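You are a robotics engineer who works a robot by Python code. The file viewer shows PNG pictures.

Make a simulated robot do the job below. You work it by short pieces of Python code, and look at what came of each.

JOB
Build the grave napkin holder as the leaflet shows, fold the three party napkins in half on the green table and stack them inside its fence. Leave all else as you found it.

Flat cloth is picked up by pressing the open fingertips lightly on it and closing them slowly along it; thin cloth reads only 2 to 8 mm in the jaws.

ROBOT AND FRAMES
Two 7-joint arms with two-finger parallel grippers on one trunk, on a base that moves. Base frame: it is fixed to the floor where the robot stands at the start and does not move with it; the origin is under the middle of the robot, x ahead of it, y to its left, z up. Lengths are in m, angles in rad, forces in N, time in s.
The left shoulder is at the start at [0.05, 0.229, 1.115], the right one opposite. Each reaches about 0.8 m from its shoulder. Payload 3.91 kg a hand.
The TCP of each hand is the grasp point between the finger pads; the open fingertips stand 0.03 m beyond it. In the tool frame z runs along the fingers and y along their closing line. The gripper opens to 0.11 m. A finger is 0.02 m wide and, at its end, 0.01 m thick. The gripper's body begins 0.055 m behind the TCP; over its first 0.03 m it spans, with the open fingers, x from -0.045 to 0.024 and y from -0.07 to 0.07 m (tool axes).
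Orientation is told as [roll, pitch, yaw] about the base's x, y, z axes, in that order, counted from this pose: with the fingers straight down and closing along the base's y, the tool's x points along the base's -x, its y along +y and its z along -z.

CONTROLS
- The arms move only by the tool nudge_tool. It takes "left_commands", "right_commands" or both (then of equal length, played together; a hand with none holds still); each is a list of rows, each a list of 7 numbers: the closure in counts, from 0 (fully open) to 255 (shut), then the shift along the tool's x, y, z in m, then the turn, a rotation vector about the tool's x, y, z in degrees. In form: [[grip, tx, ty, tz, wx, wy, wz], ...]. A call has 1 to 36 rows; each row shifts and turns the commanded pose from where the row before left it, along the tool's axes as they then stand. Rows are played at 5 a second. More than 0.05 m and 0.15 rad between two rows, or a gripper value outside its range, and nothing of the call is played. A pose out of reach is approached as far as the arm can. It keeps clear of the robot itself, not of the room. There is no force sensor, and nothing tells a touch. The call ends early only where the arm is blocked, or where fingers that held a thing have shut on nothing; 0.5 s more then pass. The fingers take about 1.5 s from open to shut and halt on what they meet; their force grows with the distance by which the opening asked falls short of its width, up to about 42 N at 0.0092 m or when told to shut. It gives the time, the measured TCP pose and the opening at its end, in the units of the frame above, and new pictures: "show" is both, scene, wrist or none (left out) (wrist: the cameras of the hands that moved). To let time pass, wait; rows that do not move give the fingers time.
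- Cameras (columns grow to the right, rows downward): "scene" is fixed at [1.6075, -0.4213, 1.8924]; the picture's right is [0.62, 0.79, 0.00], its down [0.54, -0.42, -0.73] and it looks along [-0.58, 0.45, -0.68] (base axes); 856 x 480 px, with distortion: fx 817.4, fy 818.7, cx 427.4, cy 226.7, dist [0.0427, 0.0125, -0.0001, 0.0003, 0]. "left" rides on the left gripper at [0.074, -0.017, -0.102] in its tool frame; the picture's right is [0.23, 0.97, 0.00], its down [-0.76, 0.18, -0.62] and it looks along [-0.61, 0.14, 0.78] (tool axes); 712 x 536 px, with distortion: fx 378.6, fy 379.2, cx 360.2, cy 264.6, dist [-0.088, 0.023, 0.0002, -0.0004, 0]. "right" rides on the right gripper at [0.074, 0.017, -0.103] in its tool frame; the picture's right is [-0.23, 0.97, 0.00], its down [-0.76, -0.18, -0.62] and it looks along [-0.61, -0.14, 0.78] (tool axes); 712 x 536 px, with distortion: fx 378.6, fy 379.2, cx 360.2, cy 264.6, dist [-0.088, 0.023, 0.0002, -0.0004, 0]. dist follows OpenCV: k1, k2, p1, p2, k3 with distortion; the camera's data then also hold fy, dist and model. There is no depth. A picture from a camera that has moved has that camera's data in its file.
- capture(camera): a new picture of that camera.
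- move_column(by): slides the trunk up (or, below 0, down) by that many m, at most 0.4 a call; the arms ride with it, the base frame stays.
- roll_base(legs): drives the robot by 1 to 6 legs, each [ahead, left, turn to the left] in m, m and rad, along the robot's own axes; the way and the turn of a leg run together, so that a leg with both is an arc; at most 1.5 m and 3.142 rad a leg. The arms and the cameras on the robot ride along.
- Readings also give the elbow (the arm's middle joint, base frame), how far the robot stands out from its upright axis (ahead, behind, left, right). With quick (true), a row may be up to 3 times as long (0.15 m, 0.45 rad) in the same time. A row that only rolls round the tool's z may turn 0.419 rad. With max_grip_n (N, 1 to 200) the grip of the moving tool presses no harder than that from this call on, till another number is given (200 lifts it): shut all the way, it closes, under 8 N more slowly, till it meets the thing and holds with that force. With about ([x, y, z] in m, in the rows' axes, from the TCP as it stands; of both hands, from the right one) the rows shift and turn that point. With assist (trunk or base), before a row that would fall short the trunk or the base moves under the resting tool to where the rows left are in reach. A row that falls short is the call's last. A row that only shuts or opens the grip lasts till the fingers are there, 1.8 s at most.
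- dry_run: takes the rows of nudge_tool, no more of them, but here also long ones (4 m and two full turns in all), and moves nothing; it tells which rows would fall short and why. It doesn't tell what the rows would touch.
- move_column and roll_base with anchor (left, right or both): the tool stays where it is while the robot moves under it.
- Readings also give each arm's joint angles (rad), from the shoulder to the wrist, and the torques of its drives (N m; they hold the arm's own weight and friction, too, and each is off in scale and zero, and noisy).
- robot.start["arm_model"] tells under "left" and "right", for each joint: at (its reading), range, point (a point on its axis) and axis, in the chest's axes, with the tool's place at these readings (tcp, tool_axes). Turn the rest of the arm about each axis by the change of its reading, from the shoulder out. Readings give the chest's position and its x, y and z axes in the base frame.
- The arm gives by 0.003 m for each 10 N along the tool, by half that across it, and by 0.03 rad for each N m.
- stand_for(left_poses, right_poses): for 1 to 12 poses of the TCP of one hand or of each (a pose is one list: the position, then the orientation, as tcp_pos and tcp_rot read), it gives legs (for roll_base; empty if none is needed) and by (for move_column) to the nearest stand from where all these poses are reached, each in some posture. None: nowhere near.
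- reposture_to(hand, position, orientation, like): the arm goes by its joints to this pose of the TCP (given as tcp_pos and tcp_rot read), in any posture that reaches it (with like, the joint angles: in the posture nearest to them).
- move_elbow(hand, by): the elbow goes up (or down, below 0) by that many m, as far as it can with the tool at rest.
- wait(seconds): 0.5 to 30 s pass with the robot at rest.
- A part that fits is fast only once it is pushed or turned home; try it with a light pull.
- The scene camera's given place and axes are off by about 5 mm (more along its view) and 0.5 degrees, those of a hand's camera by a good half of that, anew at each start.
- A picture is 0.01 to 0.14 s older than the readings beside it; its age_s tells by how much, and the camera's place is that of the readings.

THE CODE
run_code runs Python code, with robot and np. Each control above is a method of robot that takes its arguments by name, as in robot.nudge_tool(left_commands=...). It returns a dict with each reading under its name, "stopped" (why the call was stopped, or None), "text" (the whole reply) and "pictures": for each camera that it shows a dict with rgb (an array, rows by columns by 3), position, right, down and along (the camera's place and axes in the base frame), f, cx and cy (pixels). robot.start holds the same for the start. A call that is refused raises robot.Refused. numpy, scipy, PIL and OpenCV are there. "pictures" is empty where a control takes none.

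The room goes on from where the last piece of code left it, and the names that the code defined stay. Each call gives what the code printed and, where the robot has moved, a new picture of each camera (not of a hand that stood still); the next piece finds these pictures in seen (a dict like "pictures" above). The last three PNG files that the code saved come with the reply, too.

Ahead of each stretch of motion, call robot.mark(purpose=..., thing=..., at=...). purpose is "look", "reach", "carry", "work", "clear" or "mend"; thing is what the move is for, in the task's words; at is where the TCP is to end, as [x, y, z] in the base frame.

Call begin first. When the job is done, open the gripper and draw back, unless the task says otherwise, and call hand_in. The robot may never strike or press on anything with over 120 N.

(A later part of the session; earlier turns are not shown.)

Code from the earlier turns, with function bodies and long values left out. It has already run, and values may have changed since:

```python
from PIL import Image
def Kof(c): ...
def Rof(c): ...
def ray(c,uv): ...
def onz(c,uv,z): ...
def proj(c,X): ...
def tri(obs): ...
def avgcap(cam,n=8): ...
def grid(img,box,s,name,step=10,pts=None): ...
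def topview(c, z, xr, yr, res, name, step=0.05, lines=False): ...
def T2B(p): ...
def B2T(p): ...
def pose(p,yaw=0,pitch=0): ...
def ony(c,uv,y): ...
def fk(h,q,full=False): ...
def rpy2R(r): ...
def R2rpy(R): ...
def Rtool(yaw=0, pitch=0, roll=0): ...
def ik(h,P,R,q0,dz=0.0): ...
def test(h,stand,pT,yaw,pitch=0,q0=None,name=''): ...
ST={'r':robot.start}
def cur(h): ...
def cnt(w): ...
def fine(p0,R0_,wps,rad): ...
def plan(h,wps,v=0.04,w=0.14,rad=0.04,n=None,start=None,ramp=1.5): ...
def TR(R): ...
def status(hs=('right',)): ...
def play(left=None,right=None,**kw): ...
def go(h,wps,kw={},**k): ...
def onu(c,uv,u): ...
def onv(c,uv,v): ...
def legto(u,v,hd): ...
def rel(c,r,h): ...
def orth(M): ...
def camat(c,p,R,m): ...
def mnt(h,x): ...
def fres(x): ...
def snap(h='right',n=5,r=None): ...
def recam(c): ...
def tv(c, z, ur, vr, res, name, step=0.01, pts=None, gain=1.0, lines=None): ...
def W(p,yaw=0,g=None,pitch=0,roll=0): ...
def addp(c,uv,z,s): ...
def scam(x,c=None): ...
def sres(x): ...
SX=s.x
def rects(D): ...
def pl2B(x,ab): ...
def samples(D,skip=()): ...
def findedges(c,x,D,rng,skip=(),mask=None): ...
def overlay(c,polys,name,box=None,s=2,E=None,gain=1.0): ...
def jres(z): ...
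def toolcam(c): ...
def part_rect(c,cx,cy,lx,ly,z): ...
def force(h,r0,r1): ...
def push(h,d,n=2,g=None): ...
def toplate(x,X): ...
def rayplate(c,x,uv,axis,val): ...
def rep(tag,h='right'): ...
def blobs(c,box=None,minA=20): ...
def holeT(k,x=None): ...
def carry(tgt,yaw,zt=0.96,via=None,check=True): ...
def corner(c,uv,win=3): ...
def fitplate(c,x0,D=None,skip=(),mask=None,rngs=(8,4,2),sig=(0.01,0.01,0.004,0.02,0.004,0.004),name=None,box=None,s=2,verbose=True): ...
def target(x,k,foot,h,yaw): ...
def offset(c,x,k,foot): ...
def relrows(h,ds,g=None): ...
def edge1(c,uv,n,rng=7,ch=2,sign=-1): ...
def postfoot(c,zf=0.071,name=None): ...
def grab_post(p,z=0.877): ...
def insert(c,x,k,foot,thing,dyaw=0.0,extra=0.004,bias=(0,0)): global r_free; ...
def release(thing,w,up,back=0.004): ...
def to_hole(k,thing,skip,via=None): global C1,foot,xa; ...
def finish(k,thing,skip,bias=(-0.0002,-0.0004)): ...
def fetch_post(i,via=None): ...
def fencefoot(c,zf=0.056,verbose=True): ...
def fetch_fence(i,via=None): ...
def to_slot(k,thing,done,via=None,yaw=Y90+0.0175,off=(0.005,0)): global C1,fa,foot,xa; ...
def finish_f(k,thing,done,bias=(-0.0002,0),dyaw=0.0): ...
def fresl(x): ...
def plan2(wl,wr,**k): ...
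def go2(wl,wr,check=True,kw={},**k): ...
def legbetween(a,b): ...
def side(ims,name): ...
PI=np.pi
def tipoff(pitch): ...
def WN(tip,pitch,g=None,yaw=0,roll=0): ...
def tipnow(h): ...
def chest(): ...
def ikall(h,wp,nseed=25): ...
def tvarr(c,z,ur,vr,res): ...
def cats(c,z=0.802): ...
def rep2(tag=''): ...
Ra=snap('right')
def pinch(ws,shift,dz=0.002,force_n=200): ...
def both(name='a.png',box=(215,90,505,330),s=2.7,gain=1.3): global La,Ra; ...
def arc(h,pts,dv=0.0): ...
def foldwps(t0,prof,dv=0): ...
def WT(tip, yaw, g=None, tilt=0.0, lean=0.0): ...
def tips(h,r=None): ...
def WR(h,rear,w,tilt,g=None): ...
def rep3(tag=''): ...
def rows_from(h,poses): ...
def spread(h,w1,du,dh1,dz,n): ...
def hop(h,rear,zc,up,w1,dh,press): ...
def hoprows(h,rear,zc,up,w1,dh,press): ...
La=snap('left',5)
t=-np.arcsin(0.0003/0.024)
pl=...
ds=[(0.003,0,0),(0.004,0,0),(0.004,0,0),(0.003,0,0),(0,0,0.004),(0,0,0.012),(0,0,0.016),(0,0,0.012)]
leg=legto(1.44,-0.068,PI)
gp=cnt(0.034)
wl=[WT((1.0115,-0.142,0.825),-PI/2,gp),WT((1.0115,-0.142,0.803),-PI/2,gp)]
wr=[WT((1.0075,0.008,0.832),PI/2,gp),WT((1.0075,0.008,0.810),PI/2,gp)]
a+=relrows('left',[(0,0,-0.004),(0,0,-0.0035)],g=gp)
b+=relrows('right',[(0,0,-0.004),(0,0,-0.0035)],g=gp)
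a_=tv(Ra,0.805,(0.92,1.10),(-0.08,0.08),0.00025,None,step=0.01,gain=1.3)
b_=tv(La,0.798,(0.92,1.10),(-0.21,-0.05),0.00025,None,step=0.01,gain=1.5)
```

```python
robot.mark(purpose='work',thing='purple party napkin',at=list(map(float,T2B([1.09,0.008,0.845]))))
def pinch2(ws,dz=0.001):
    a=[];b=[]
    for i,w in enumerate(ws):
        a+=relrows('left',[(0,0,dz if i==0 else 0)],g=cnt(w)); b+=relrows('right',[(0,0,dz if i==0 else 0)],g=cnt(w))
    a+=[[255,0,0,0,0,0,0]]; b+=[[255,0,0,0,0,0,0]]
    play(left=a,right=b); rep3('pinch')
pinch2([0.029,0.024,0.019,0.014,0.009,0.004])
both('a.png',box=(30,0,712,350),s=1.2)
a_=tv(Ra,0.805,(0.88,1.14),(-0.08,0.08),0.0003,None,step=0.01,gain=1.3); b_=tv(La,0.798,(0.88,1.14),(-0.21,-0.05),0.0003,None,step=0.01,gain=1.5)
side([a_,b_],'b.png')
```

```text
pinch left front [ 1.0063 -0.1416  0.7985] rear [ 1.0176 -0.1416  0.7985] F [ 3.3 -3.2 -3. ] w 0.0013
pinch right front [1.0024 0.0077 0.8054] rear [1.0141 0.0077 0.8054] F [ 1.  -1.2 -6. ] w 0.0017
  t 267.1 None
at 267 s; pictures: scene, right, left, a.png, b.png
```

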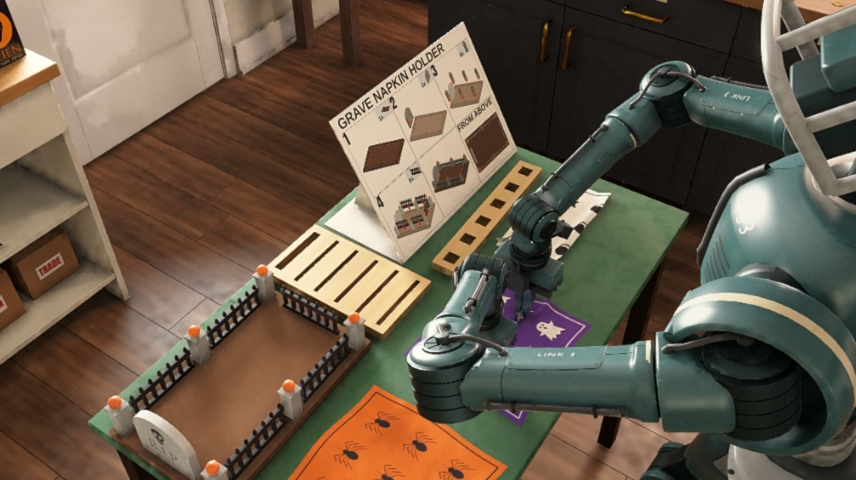

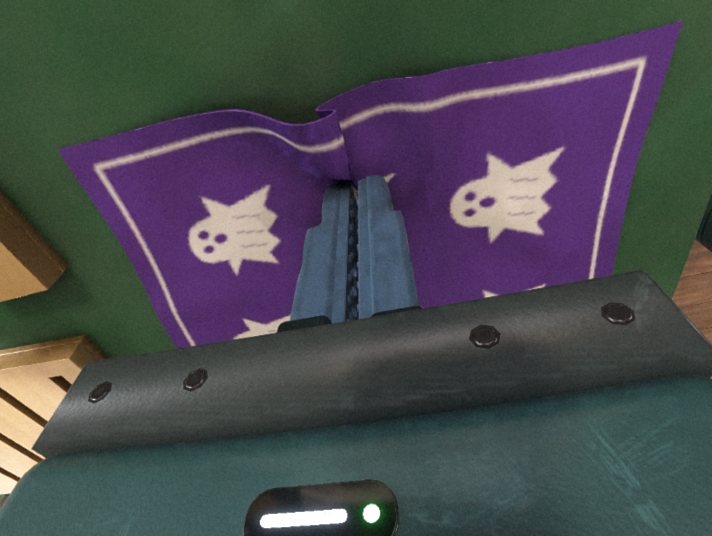

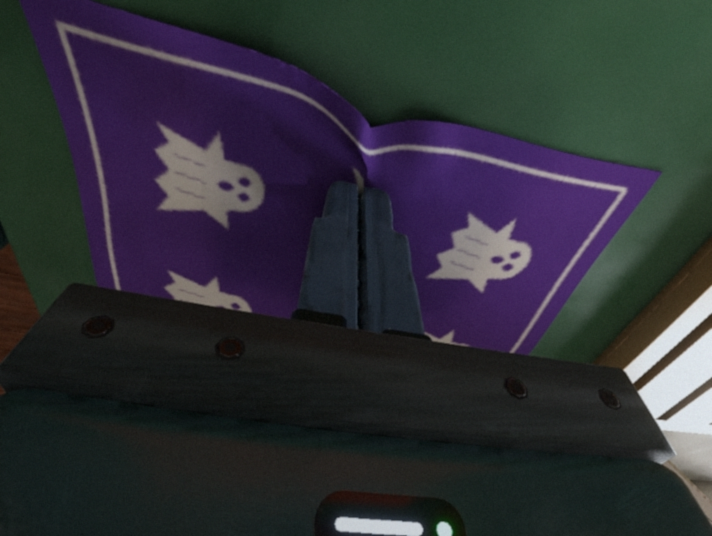

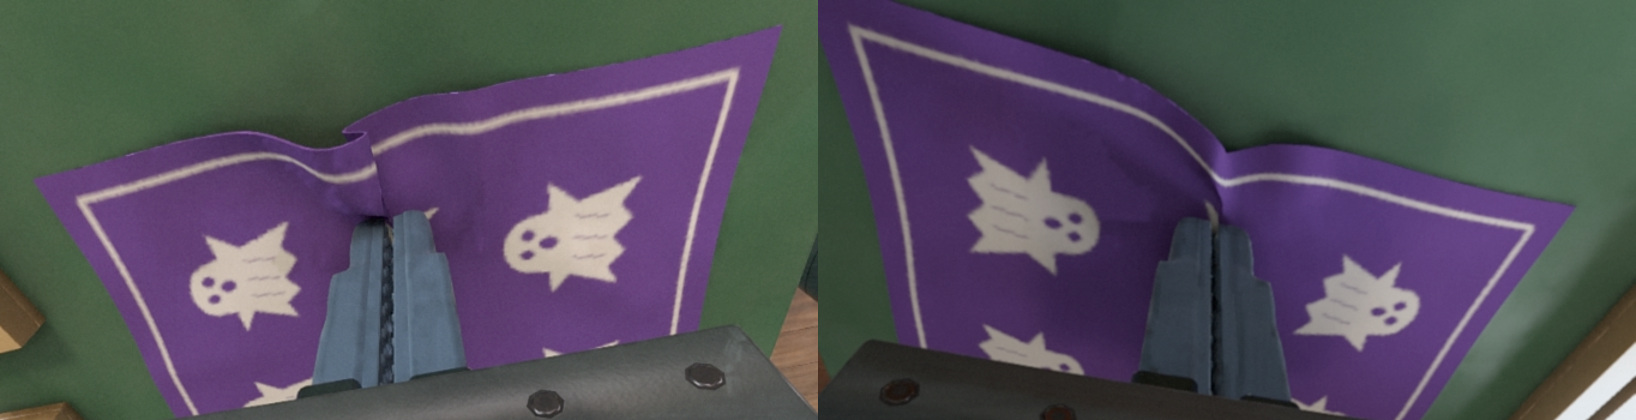

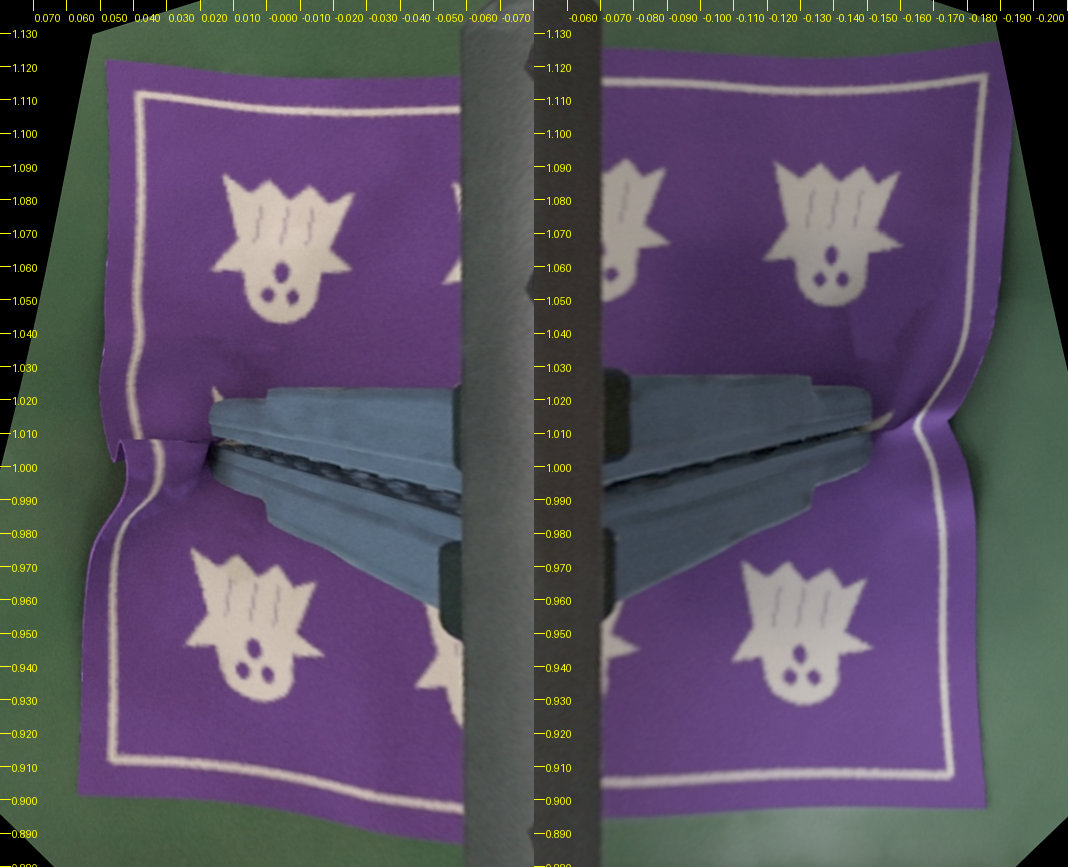

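```python
wl=[WT((1.012,-0.1416,0.90),-PI/2,255),WT((0.985,-0.1416,0.937),-PI/2,255)]
wr=[WT((1.008,0.0077,0.907),PI/2,255),WT((0.981,0.0077,0.944),PI/2,255)]
go2(wl,wr,v=0.016,w=0.1,rad=0.025); rep3('lift')
both('a.png',box=(30,0,712,350),s=1.2)
S=scam(SX,avgcap('scene',4)); Image.fromarray(S['rgb']).crop((380,180,660,440)).resize((1120,1040),Image.BICUBIC).save('c.png')
```

```text
11 every row is in reach
lift left front [ 0.9794 -0.1424  0.9348] rear [ 0.9907 -0.1424  0.9348] F [-1.8  0.  -1.2] w 0.0013
lift right front [0.9745 0.0075 0.9428] rear [0.9862 0.0075 0.9428] F [-1.6  0.3 -0.2] w 0.0017
  t 269.7 None
at 271 s; pictures: scene, right, left, a.png, c.png
```

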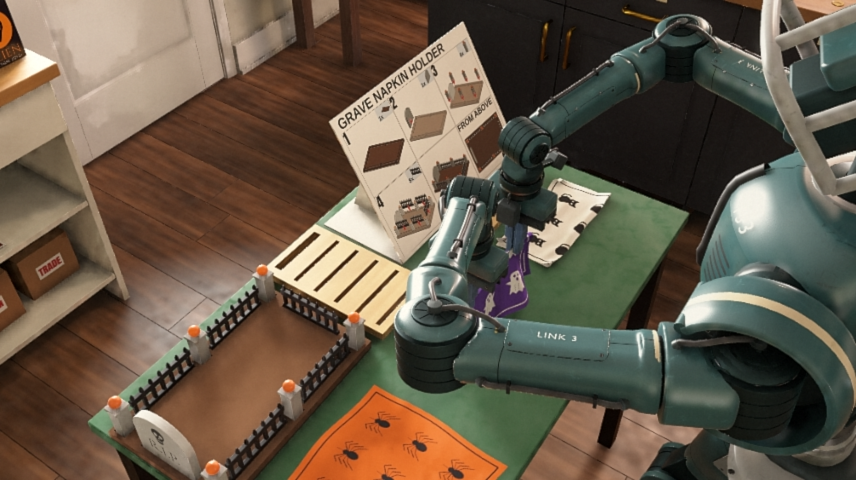

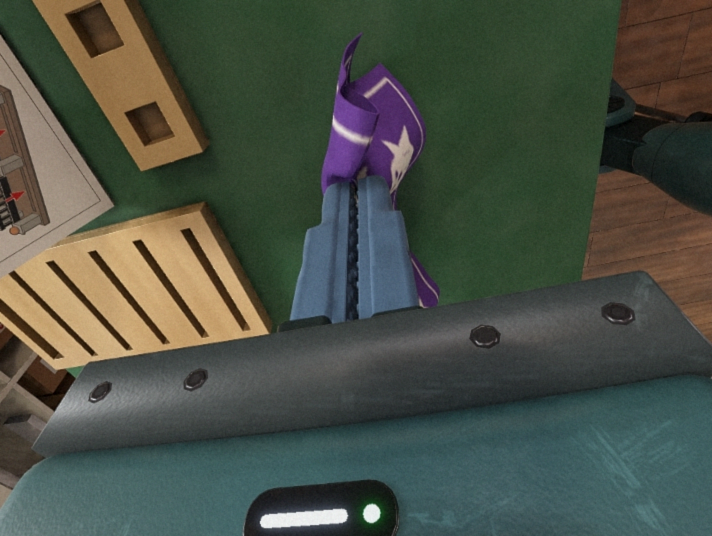

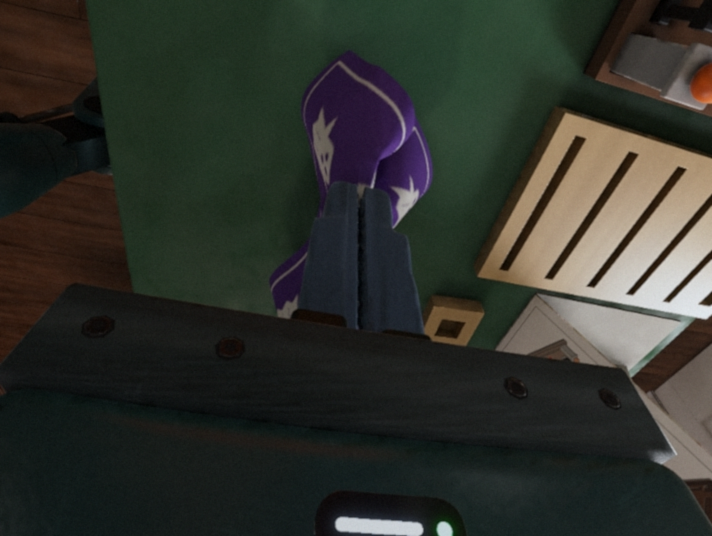

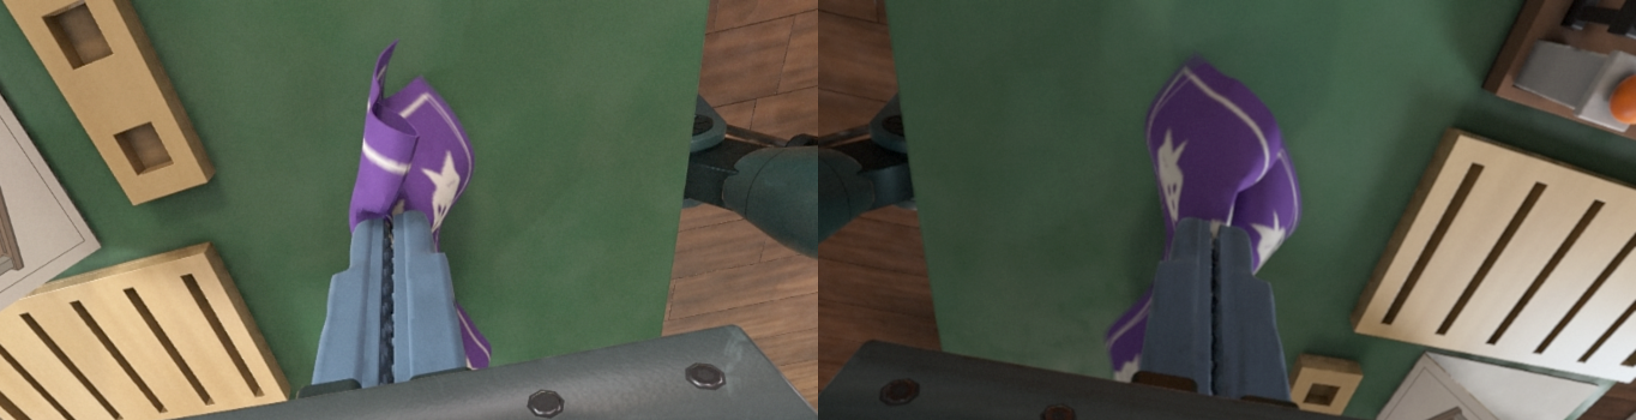

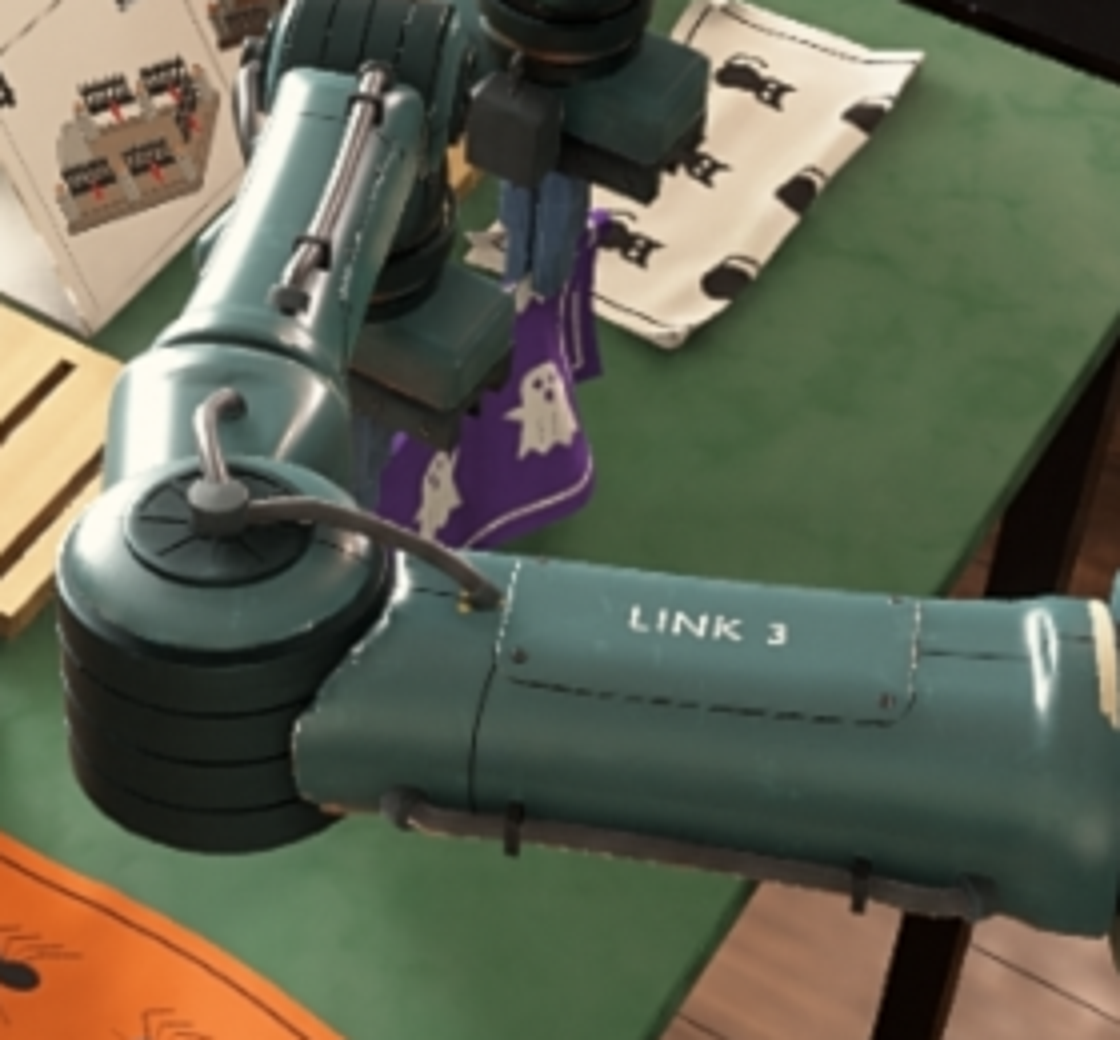

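```python
ZT={'left':0.7975,'right':0.8045}; DU={'left':0.004,'right':0.0}
def pair(path,vl,vr,g=255,z0=0.0):
    wl=[WT((u+DU['left'],vl,ZT['left']+z0+z),-PI/2,g,tilt=t) for u,z,t in path]
    wr=[WT((u+DU['right'],vr,ZT['right']+z0+z),PI/2,g,tilt=t) for u,z,t in path]
    return wl,wr
wl,wr=pair([(0.935,0.137,0),(0.975,0.105,-0.1),(1.025,0.062,-0.3)],-0.1425,0.008)
go2(wl,wr,v=0.012,w=0.1,rad=0.015); rep3('lay')
both('a.png',box=(30,0,712,350),s=1.2)
S=scam(SX,avgcap('scene',4)); Image.fromarray(S['rgb']).crop((380,180,660,440)).resize((1120,1040),Image.BICUBIC).save('c.png')
```

```text
15 every row is in reach
lay left front [ 1.0232 -0.1423  0.8607] rear [ 1.034  -0.1423  0.8574] F [ 1.7 -0.4 -3.1] w 0.0013
lay right front [1.0201 0.0076 0.8671] rear [1.0313 0.0076 0.8637] F [ 0.5 -1.9 -4.2] w 0.0017
  t 274.5 None
at 275 s; pictures: scene, right, left, a.png, c.png
```

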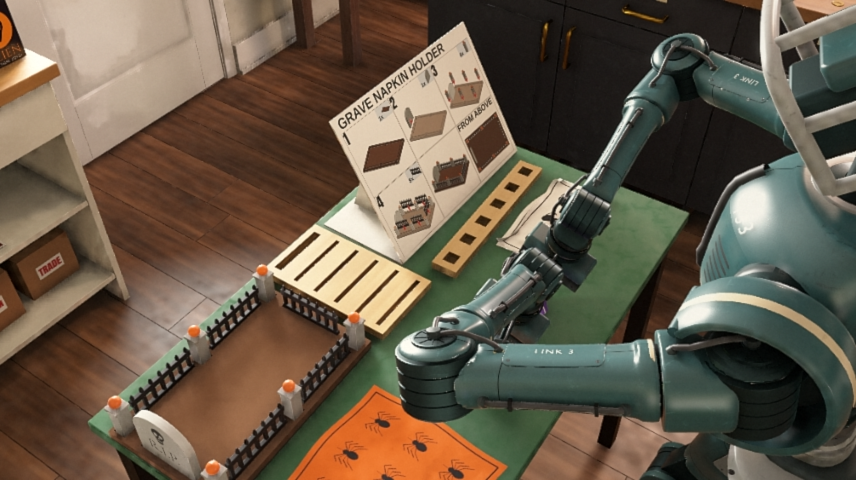

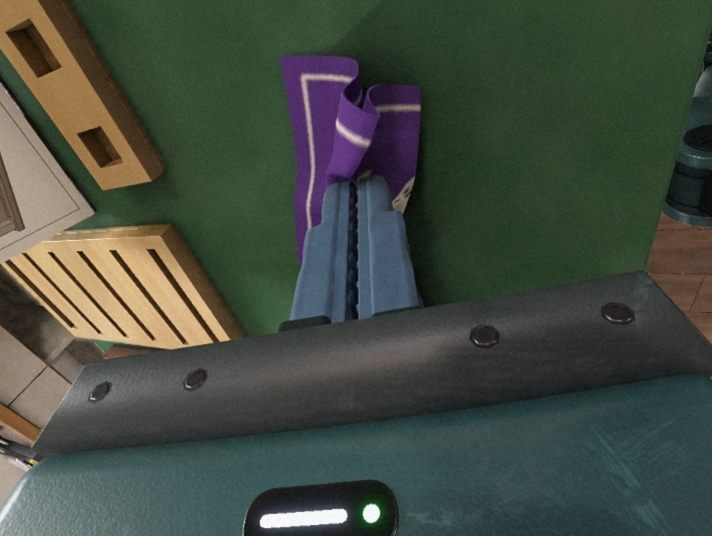

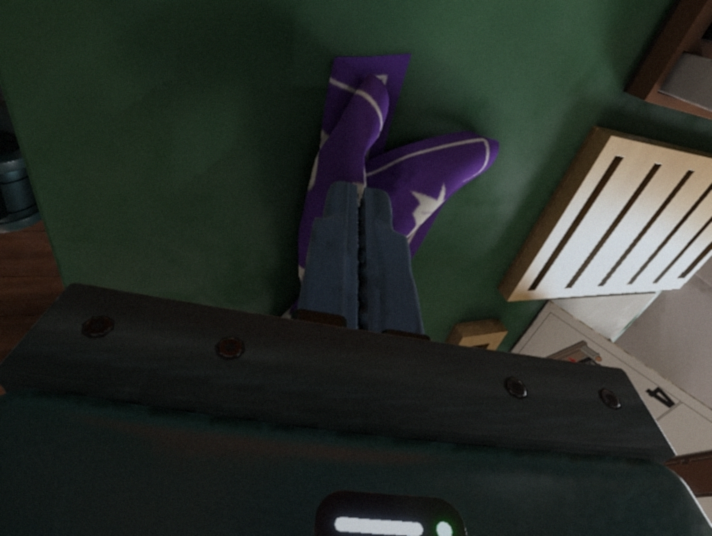

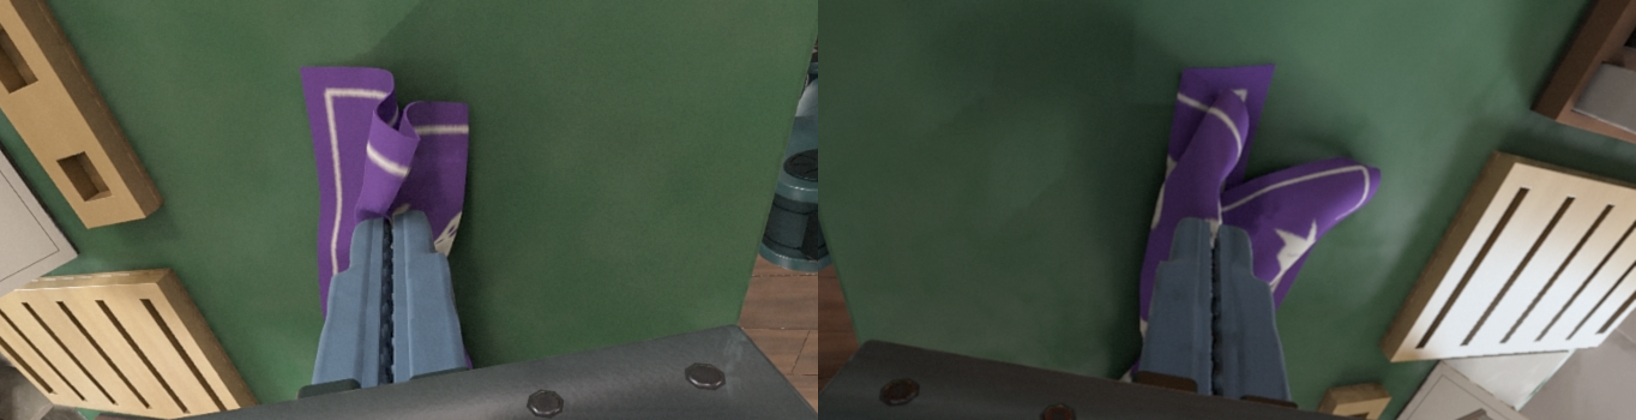

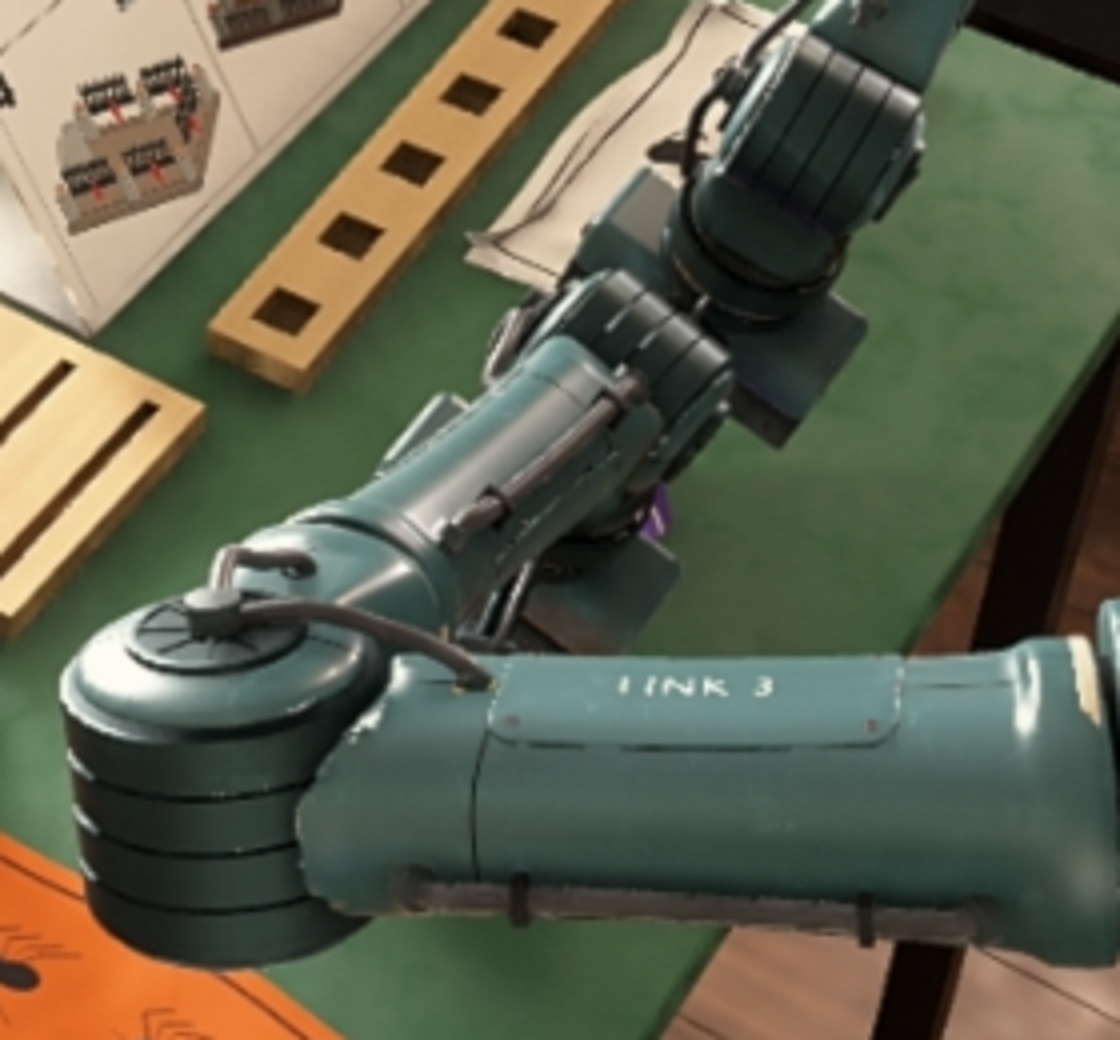

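```python
wl,wr=pair([(1.065,0.035,-0.45),(1.095,0.018,-0.5),(1.115,0.013,-0.5)],-0.1425,0.008)
go2(wl,wr,v=0.012,w=0.1,rad=0.015); rep3('lay')
both('a.png',box=(100,0,612,350),s=1.6)
a_=tv(Ra,0.806,(0.95,1.15),(-0.10,0.10),0.0003,None,step=0.01,gain=1.3); b_=tv(La,0.799,(0.95,1.15),(-0.23,-0.03),0.0003,None,step=0.01,gain=1.5)
side([a_,b_],'b.png')
```

```text
11 every row is in reach
lay left front [ 1.1148 -0.1423  0.8134] rear [ 1.1244 -0.1423  0.8081] F [ 8.  -1.  -6.3] w 0.001
lay right front [1.1088 0.0083 0.8206] rear [1.1191 0.0083 0.815 ] F [ 8.2  0.3 -8.1] w 0.0017
  t 277.1 None
at 277 s; pictures: scene, right, left, a.png, b.png
```

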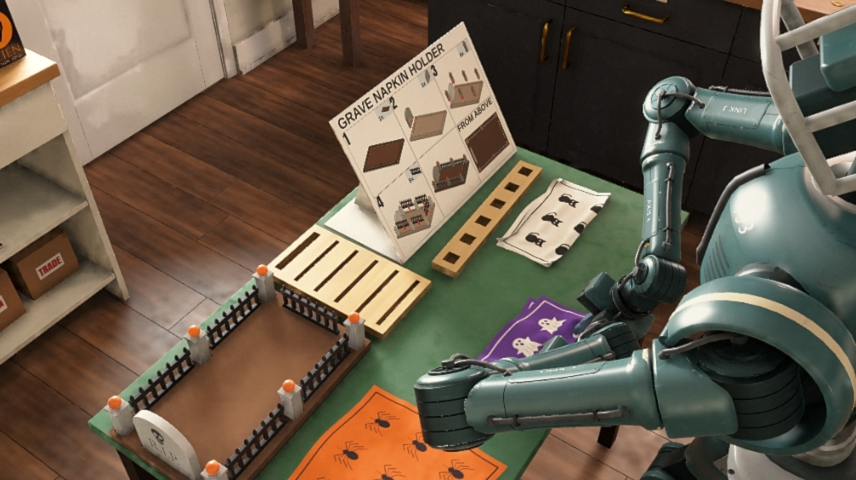

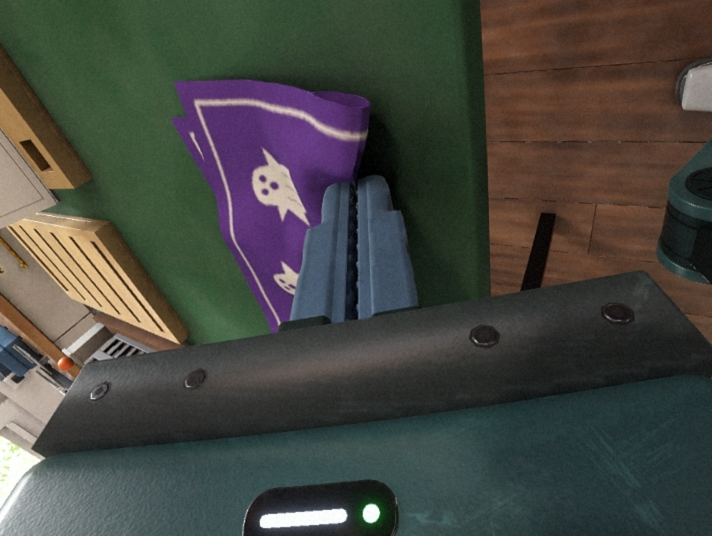

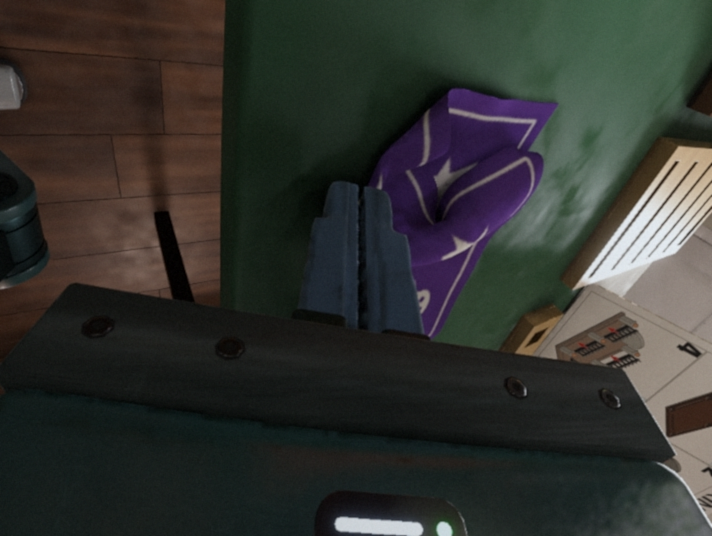

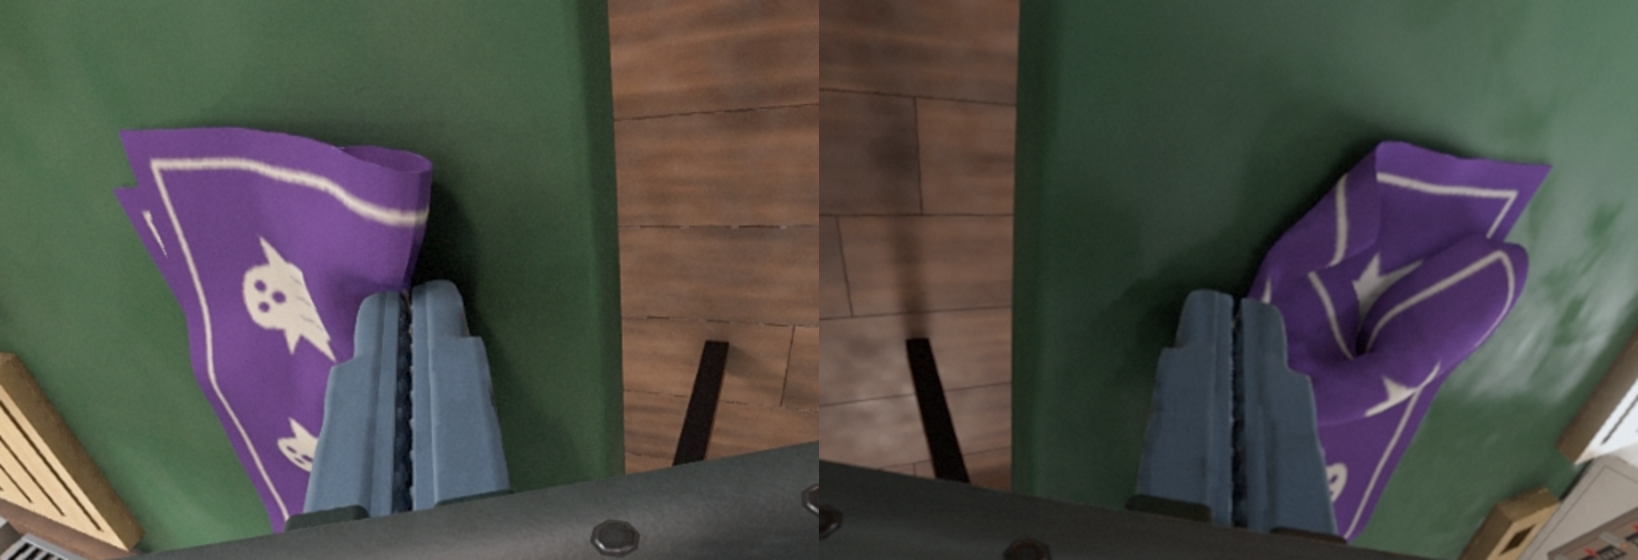

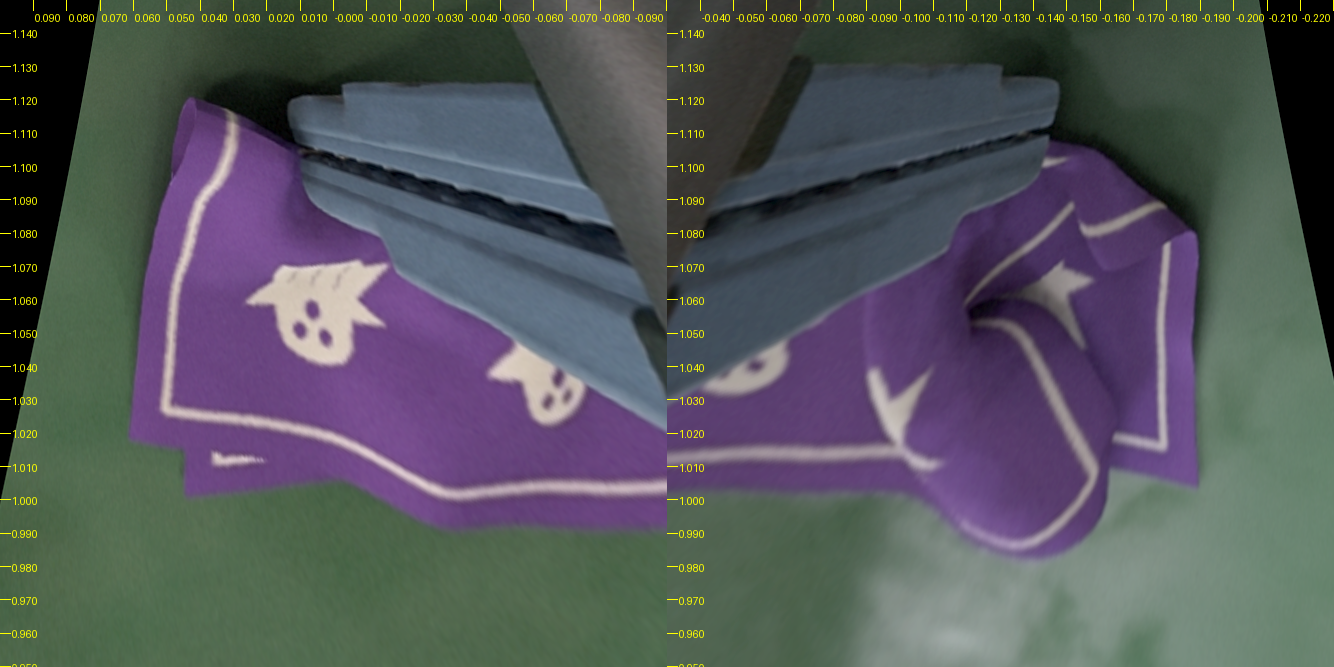

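```python
robot.mark(purpose='mend',thing='tucked left end of the purple napkin',at=list(map(float,T2B([1.085,-0.15,0.90]))))
L0=La
g2=cnt(0.02)
play(left=[[g2,0,0,0,0,0,0]])
wl=[WT((1.135,-0.1425,0.84),-PI/2,g2,tilt=-0.45),WT((1.11,-0.15,0.872),-PI/2,g2,tilt=-0.15),WT((1.08,-0.155,0.872),-PI/2,g2,tilt=0)]
a=plan('left',wl,v=0.02,w=0.12,rad=0.02); print(robot.dry_run(left_commands=a)['text']); play(left=a); rep3()
La=snap('left',6)
Image.fromarray(np.clip(255*(La['rgb']/200.)**(1/1.3),0,255).astype(np.uint8)).crop((180,40,560,340)).resize((1330,1050),Image.BICUBIC).save('a.png')
tv(La,0.799,(0.95,1.15),(-0.23,-0.03),0.00025,'b.png',step=0.01,gain=1.6)
S=scam(SX,avgcap('scene',4)); Image.fromarray(S['rgb']).crop((420,260,640,440)).resize((1100,900),Image.BICUBIC).save('c.png')
```

```text
every row is in reach
 left front [ 1.0654 -0.154   0.8721] rear [ 1.0955 -0.154   0.8721] F [ 3.2 -0.5 -4.5] w 0.0201
 right front [1.1085 0.0084 0.8208] rear [1.1188 0.0085 0.8152] F [ 8.4  1.1 -7.2] w 0.0017
  t 280.0 None
at 280 s; pictures: scene, left, a.png, b.png, c.png
```

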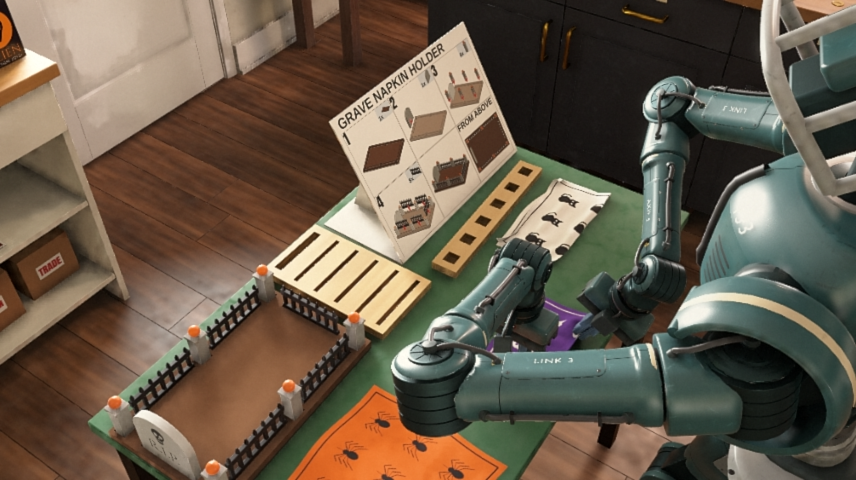

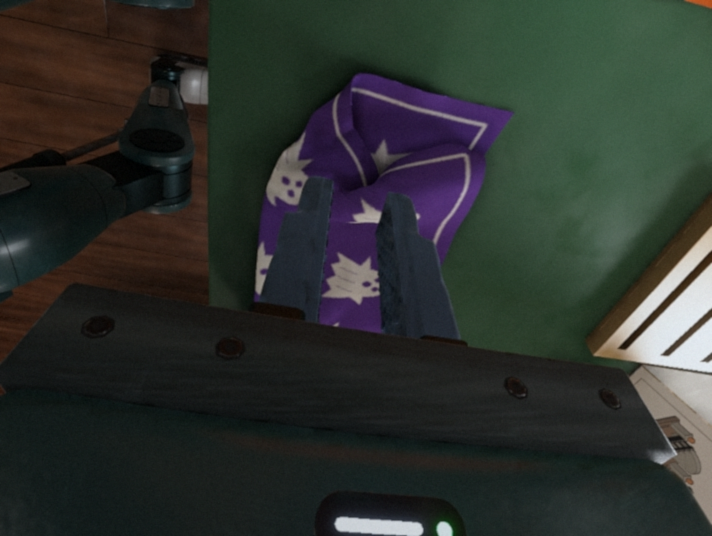

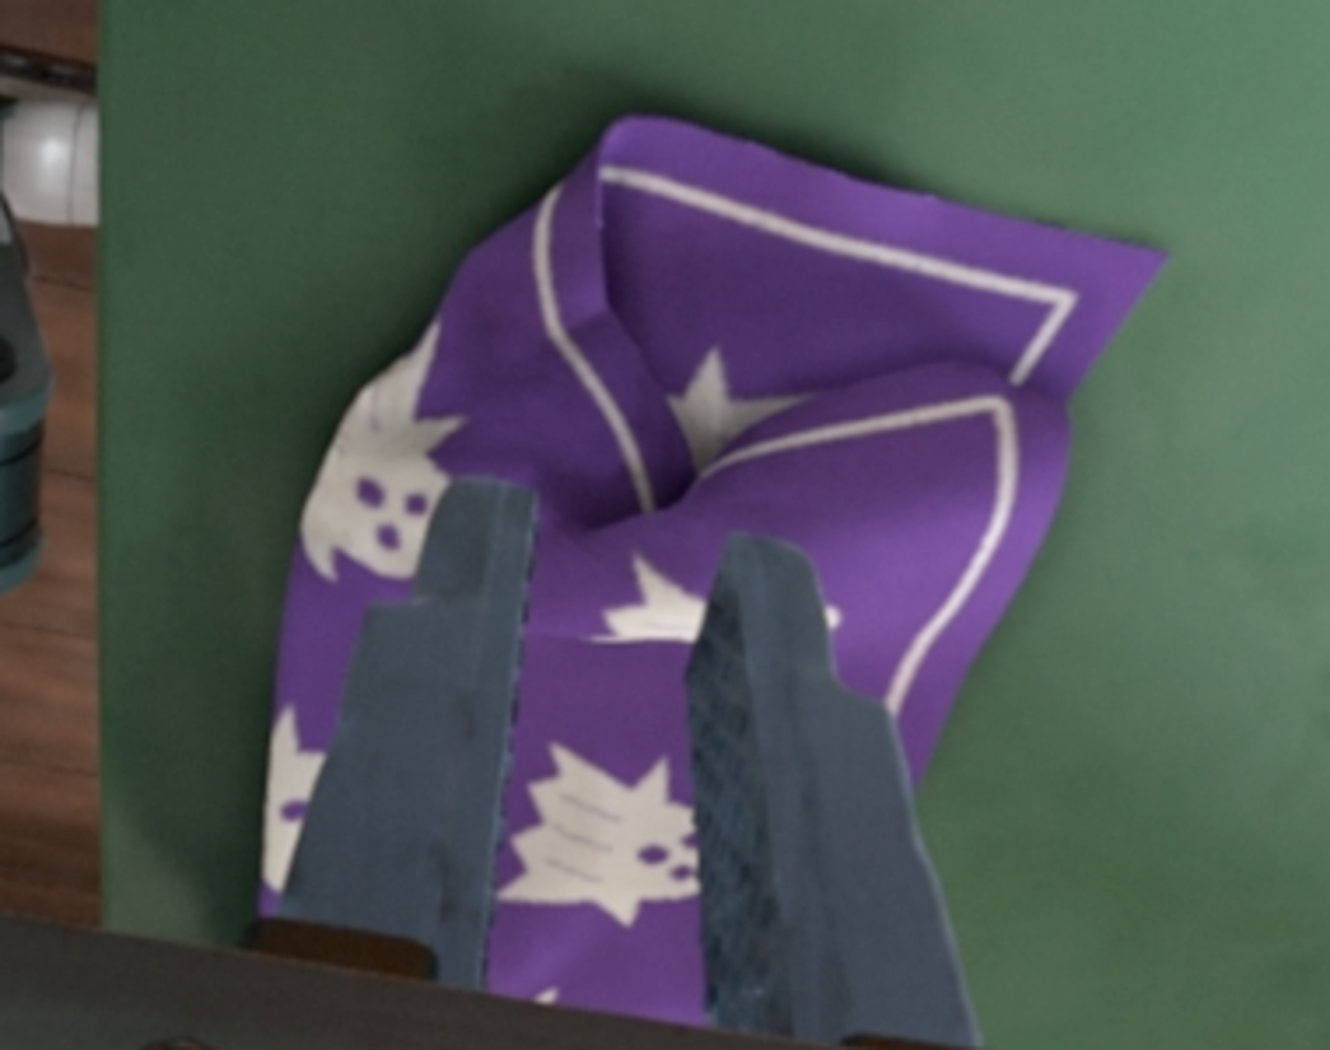

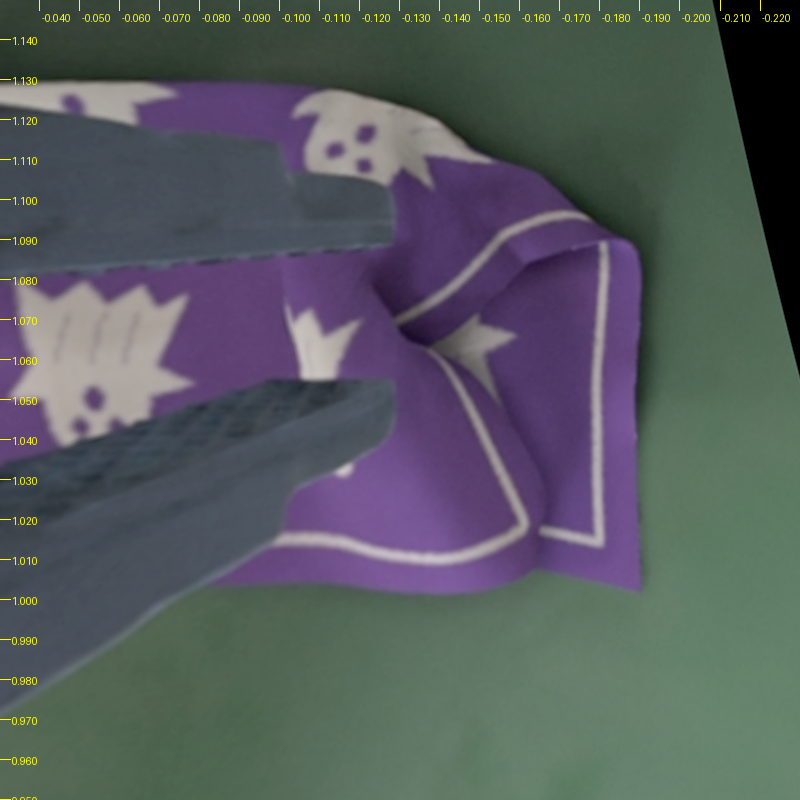

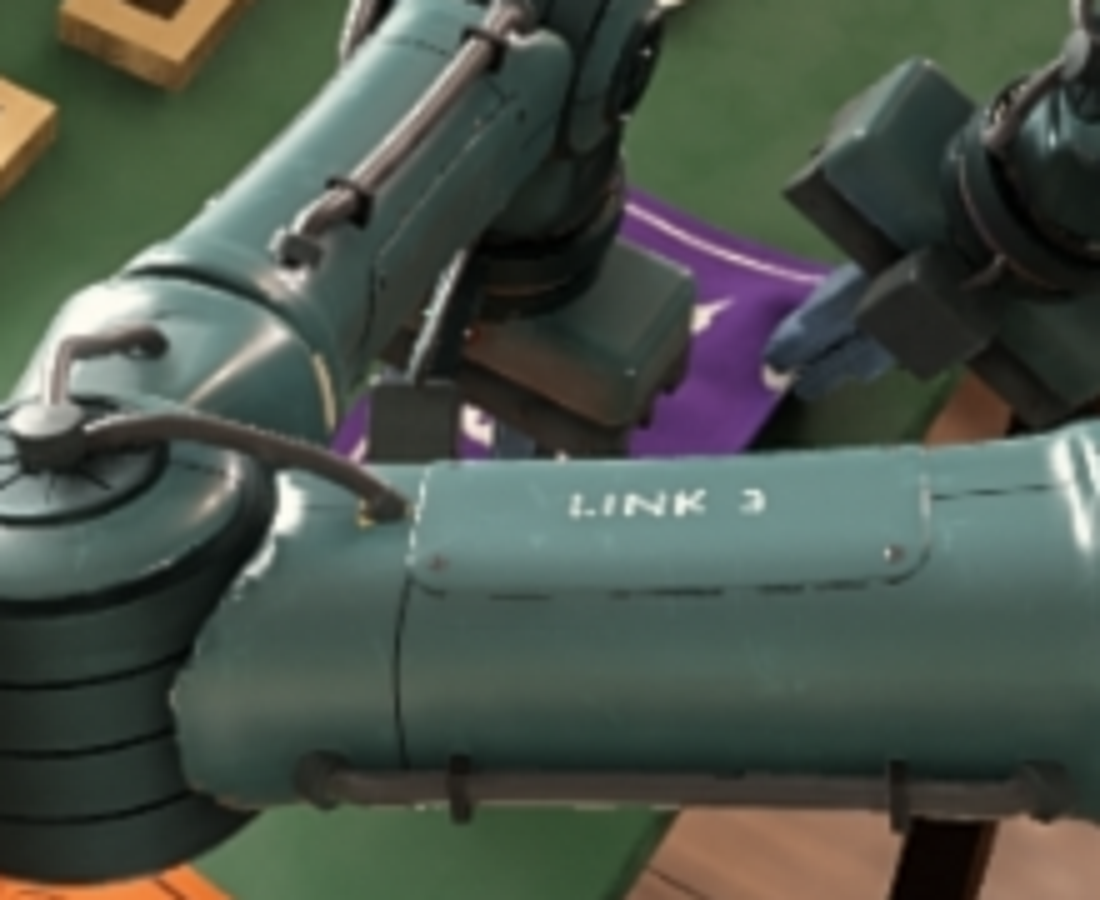

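```python
wl=[WT((1.088,-0.152,0.83),-PI/2,255),WT((1.088,-0.150,0.805),-PI/2,255)]
a=plan('left',wl,v=0.02,w=0.12,rad=0.01)
a+=relrows('left',[(0,0,-0.004),(0,0,-0.0025)],g=255)
print(robot.dry_run(left_commands=a)['text']); play(left=a); rep3()
La=snap('left',4)
Image.fromarray(np.clip(255*(La['rgb']/200.)**(1/1.3),0,255).astype(np.uint8)).crop((180,40,620,340)).resize((1320,900),Image.BICUBIC).save('a.png')
```

```text
every row is in reach
 left front [ 1.0828 -0.1503  0.7997] rear [ 1.0928 -0.1503  0.7997] F [ 4.5 -1.  -3.5] w 0.0
 right front [1.1086 0.0084 0.8209] rear [1.1189 0.0084 0.8153] F [ 7.5 -0.9 -8.6] w 0.0017
  t 281.5 None
at 282 s; pictures: scene, left, a.png
```

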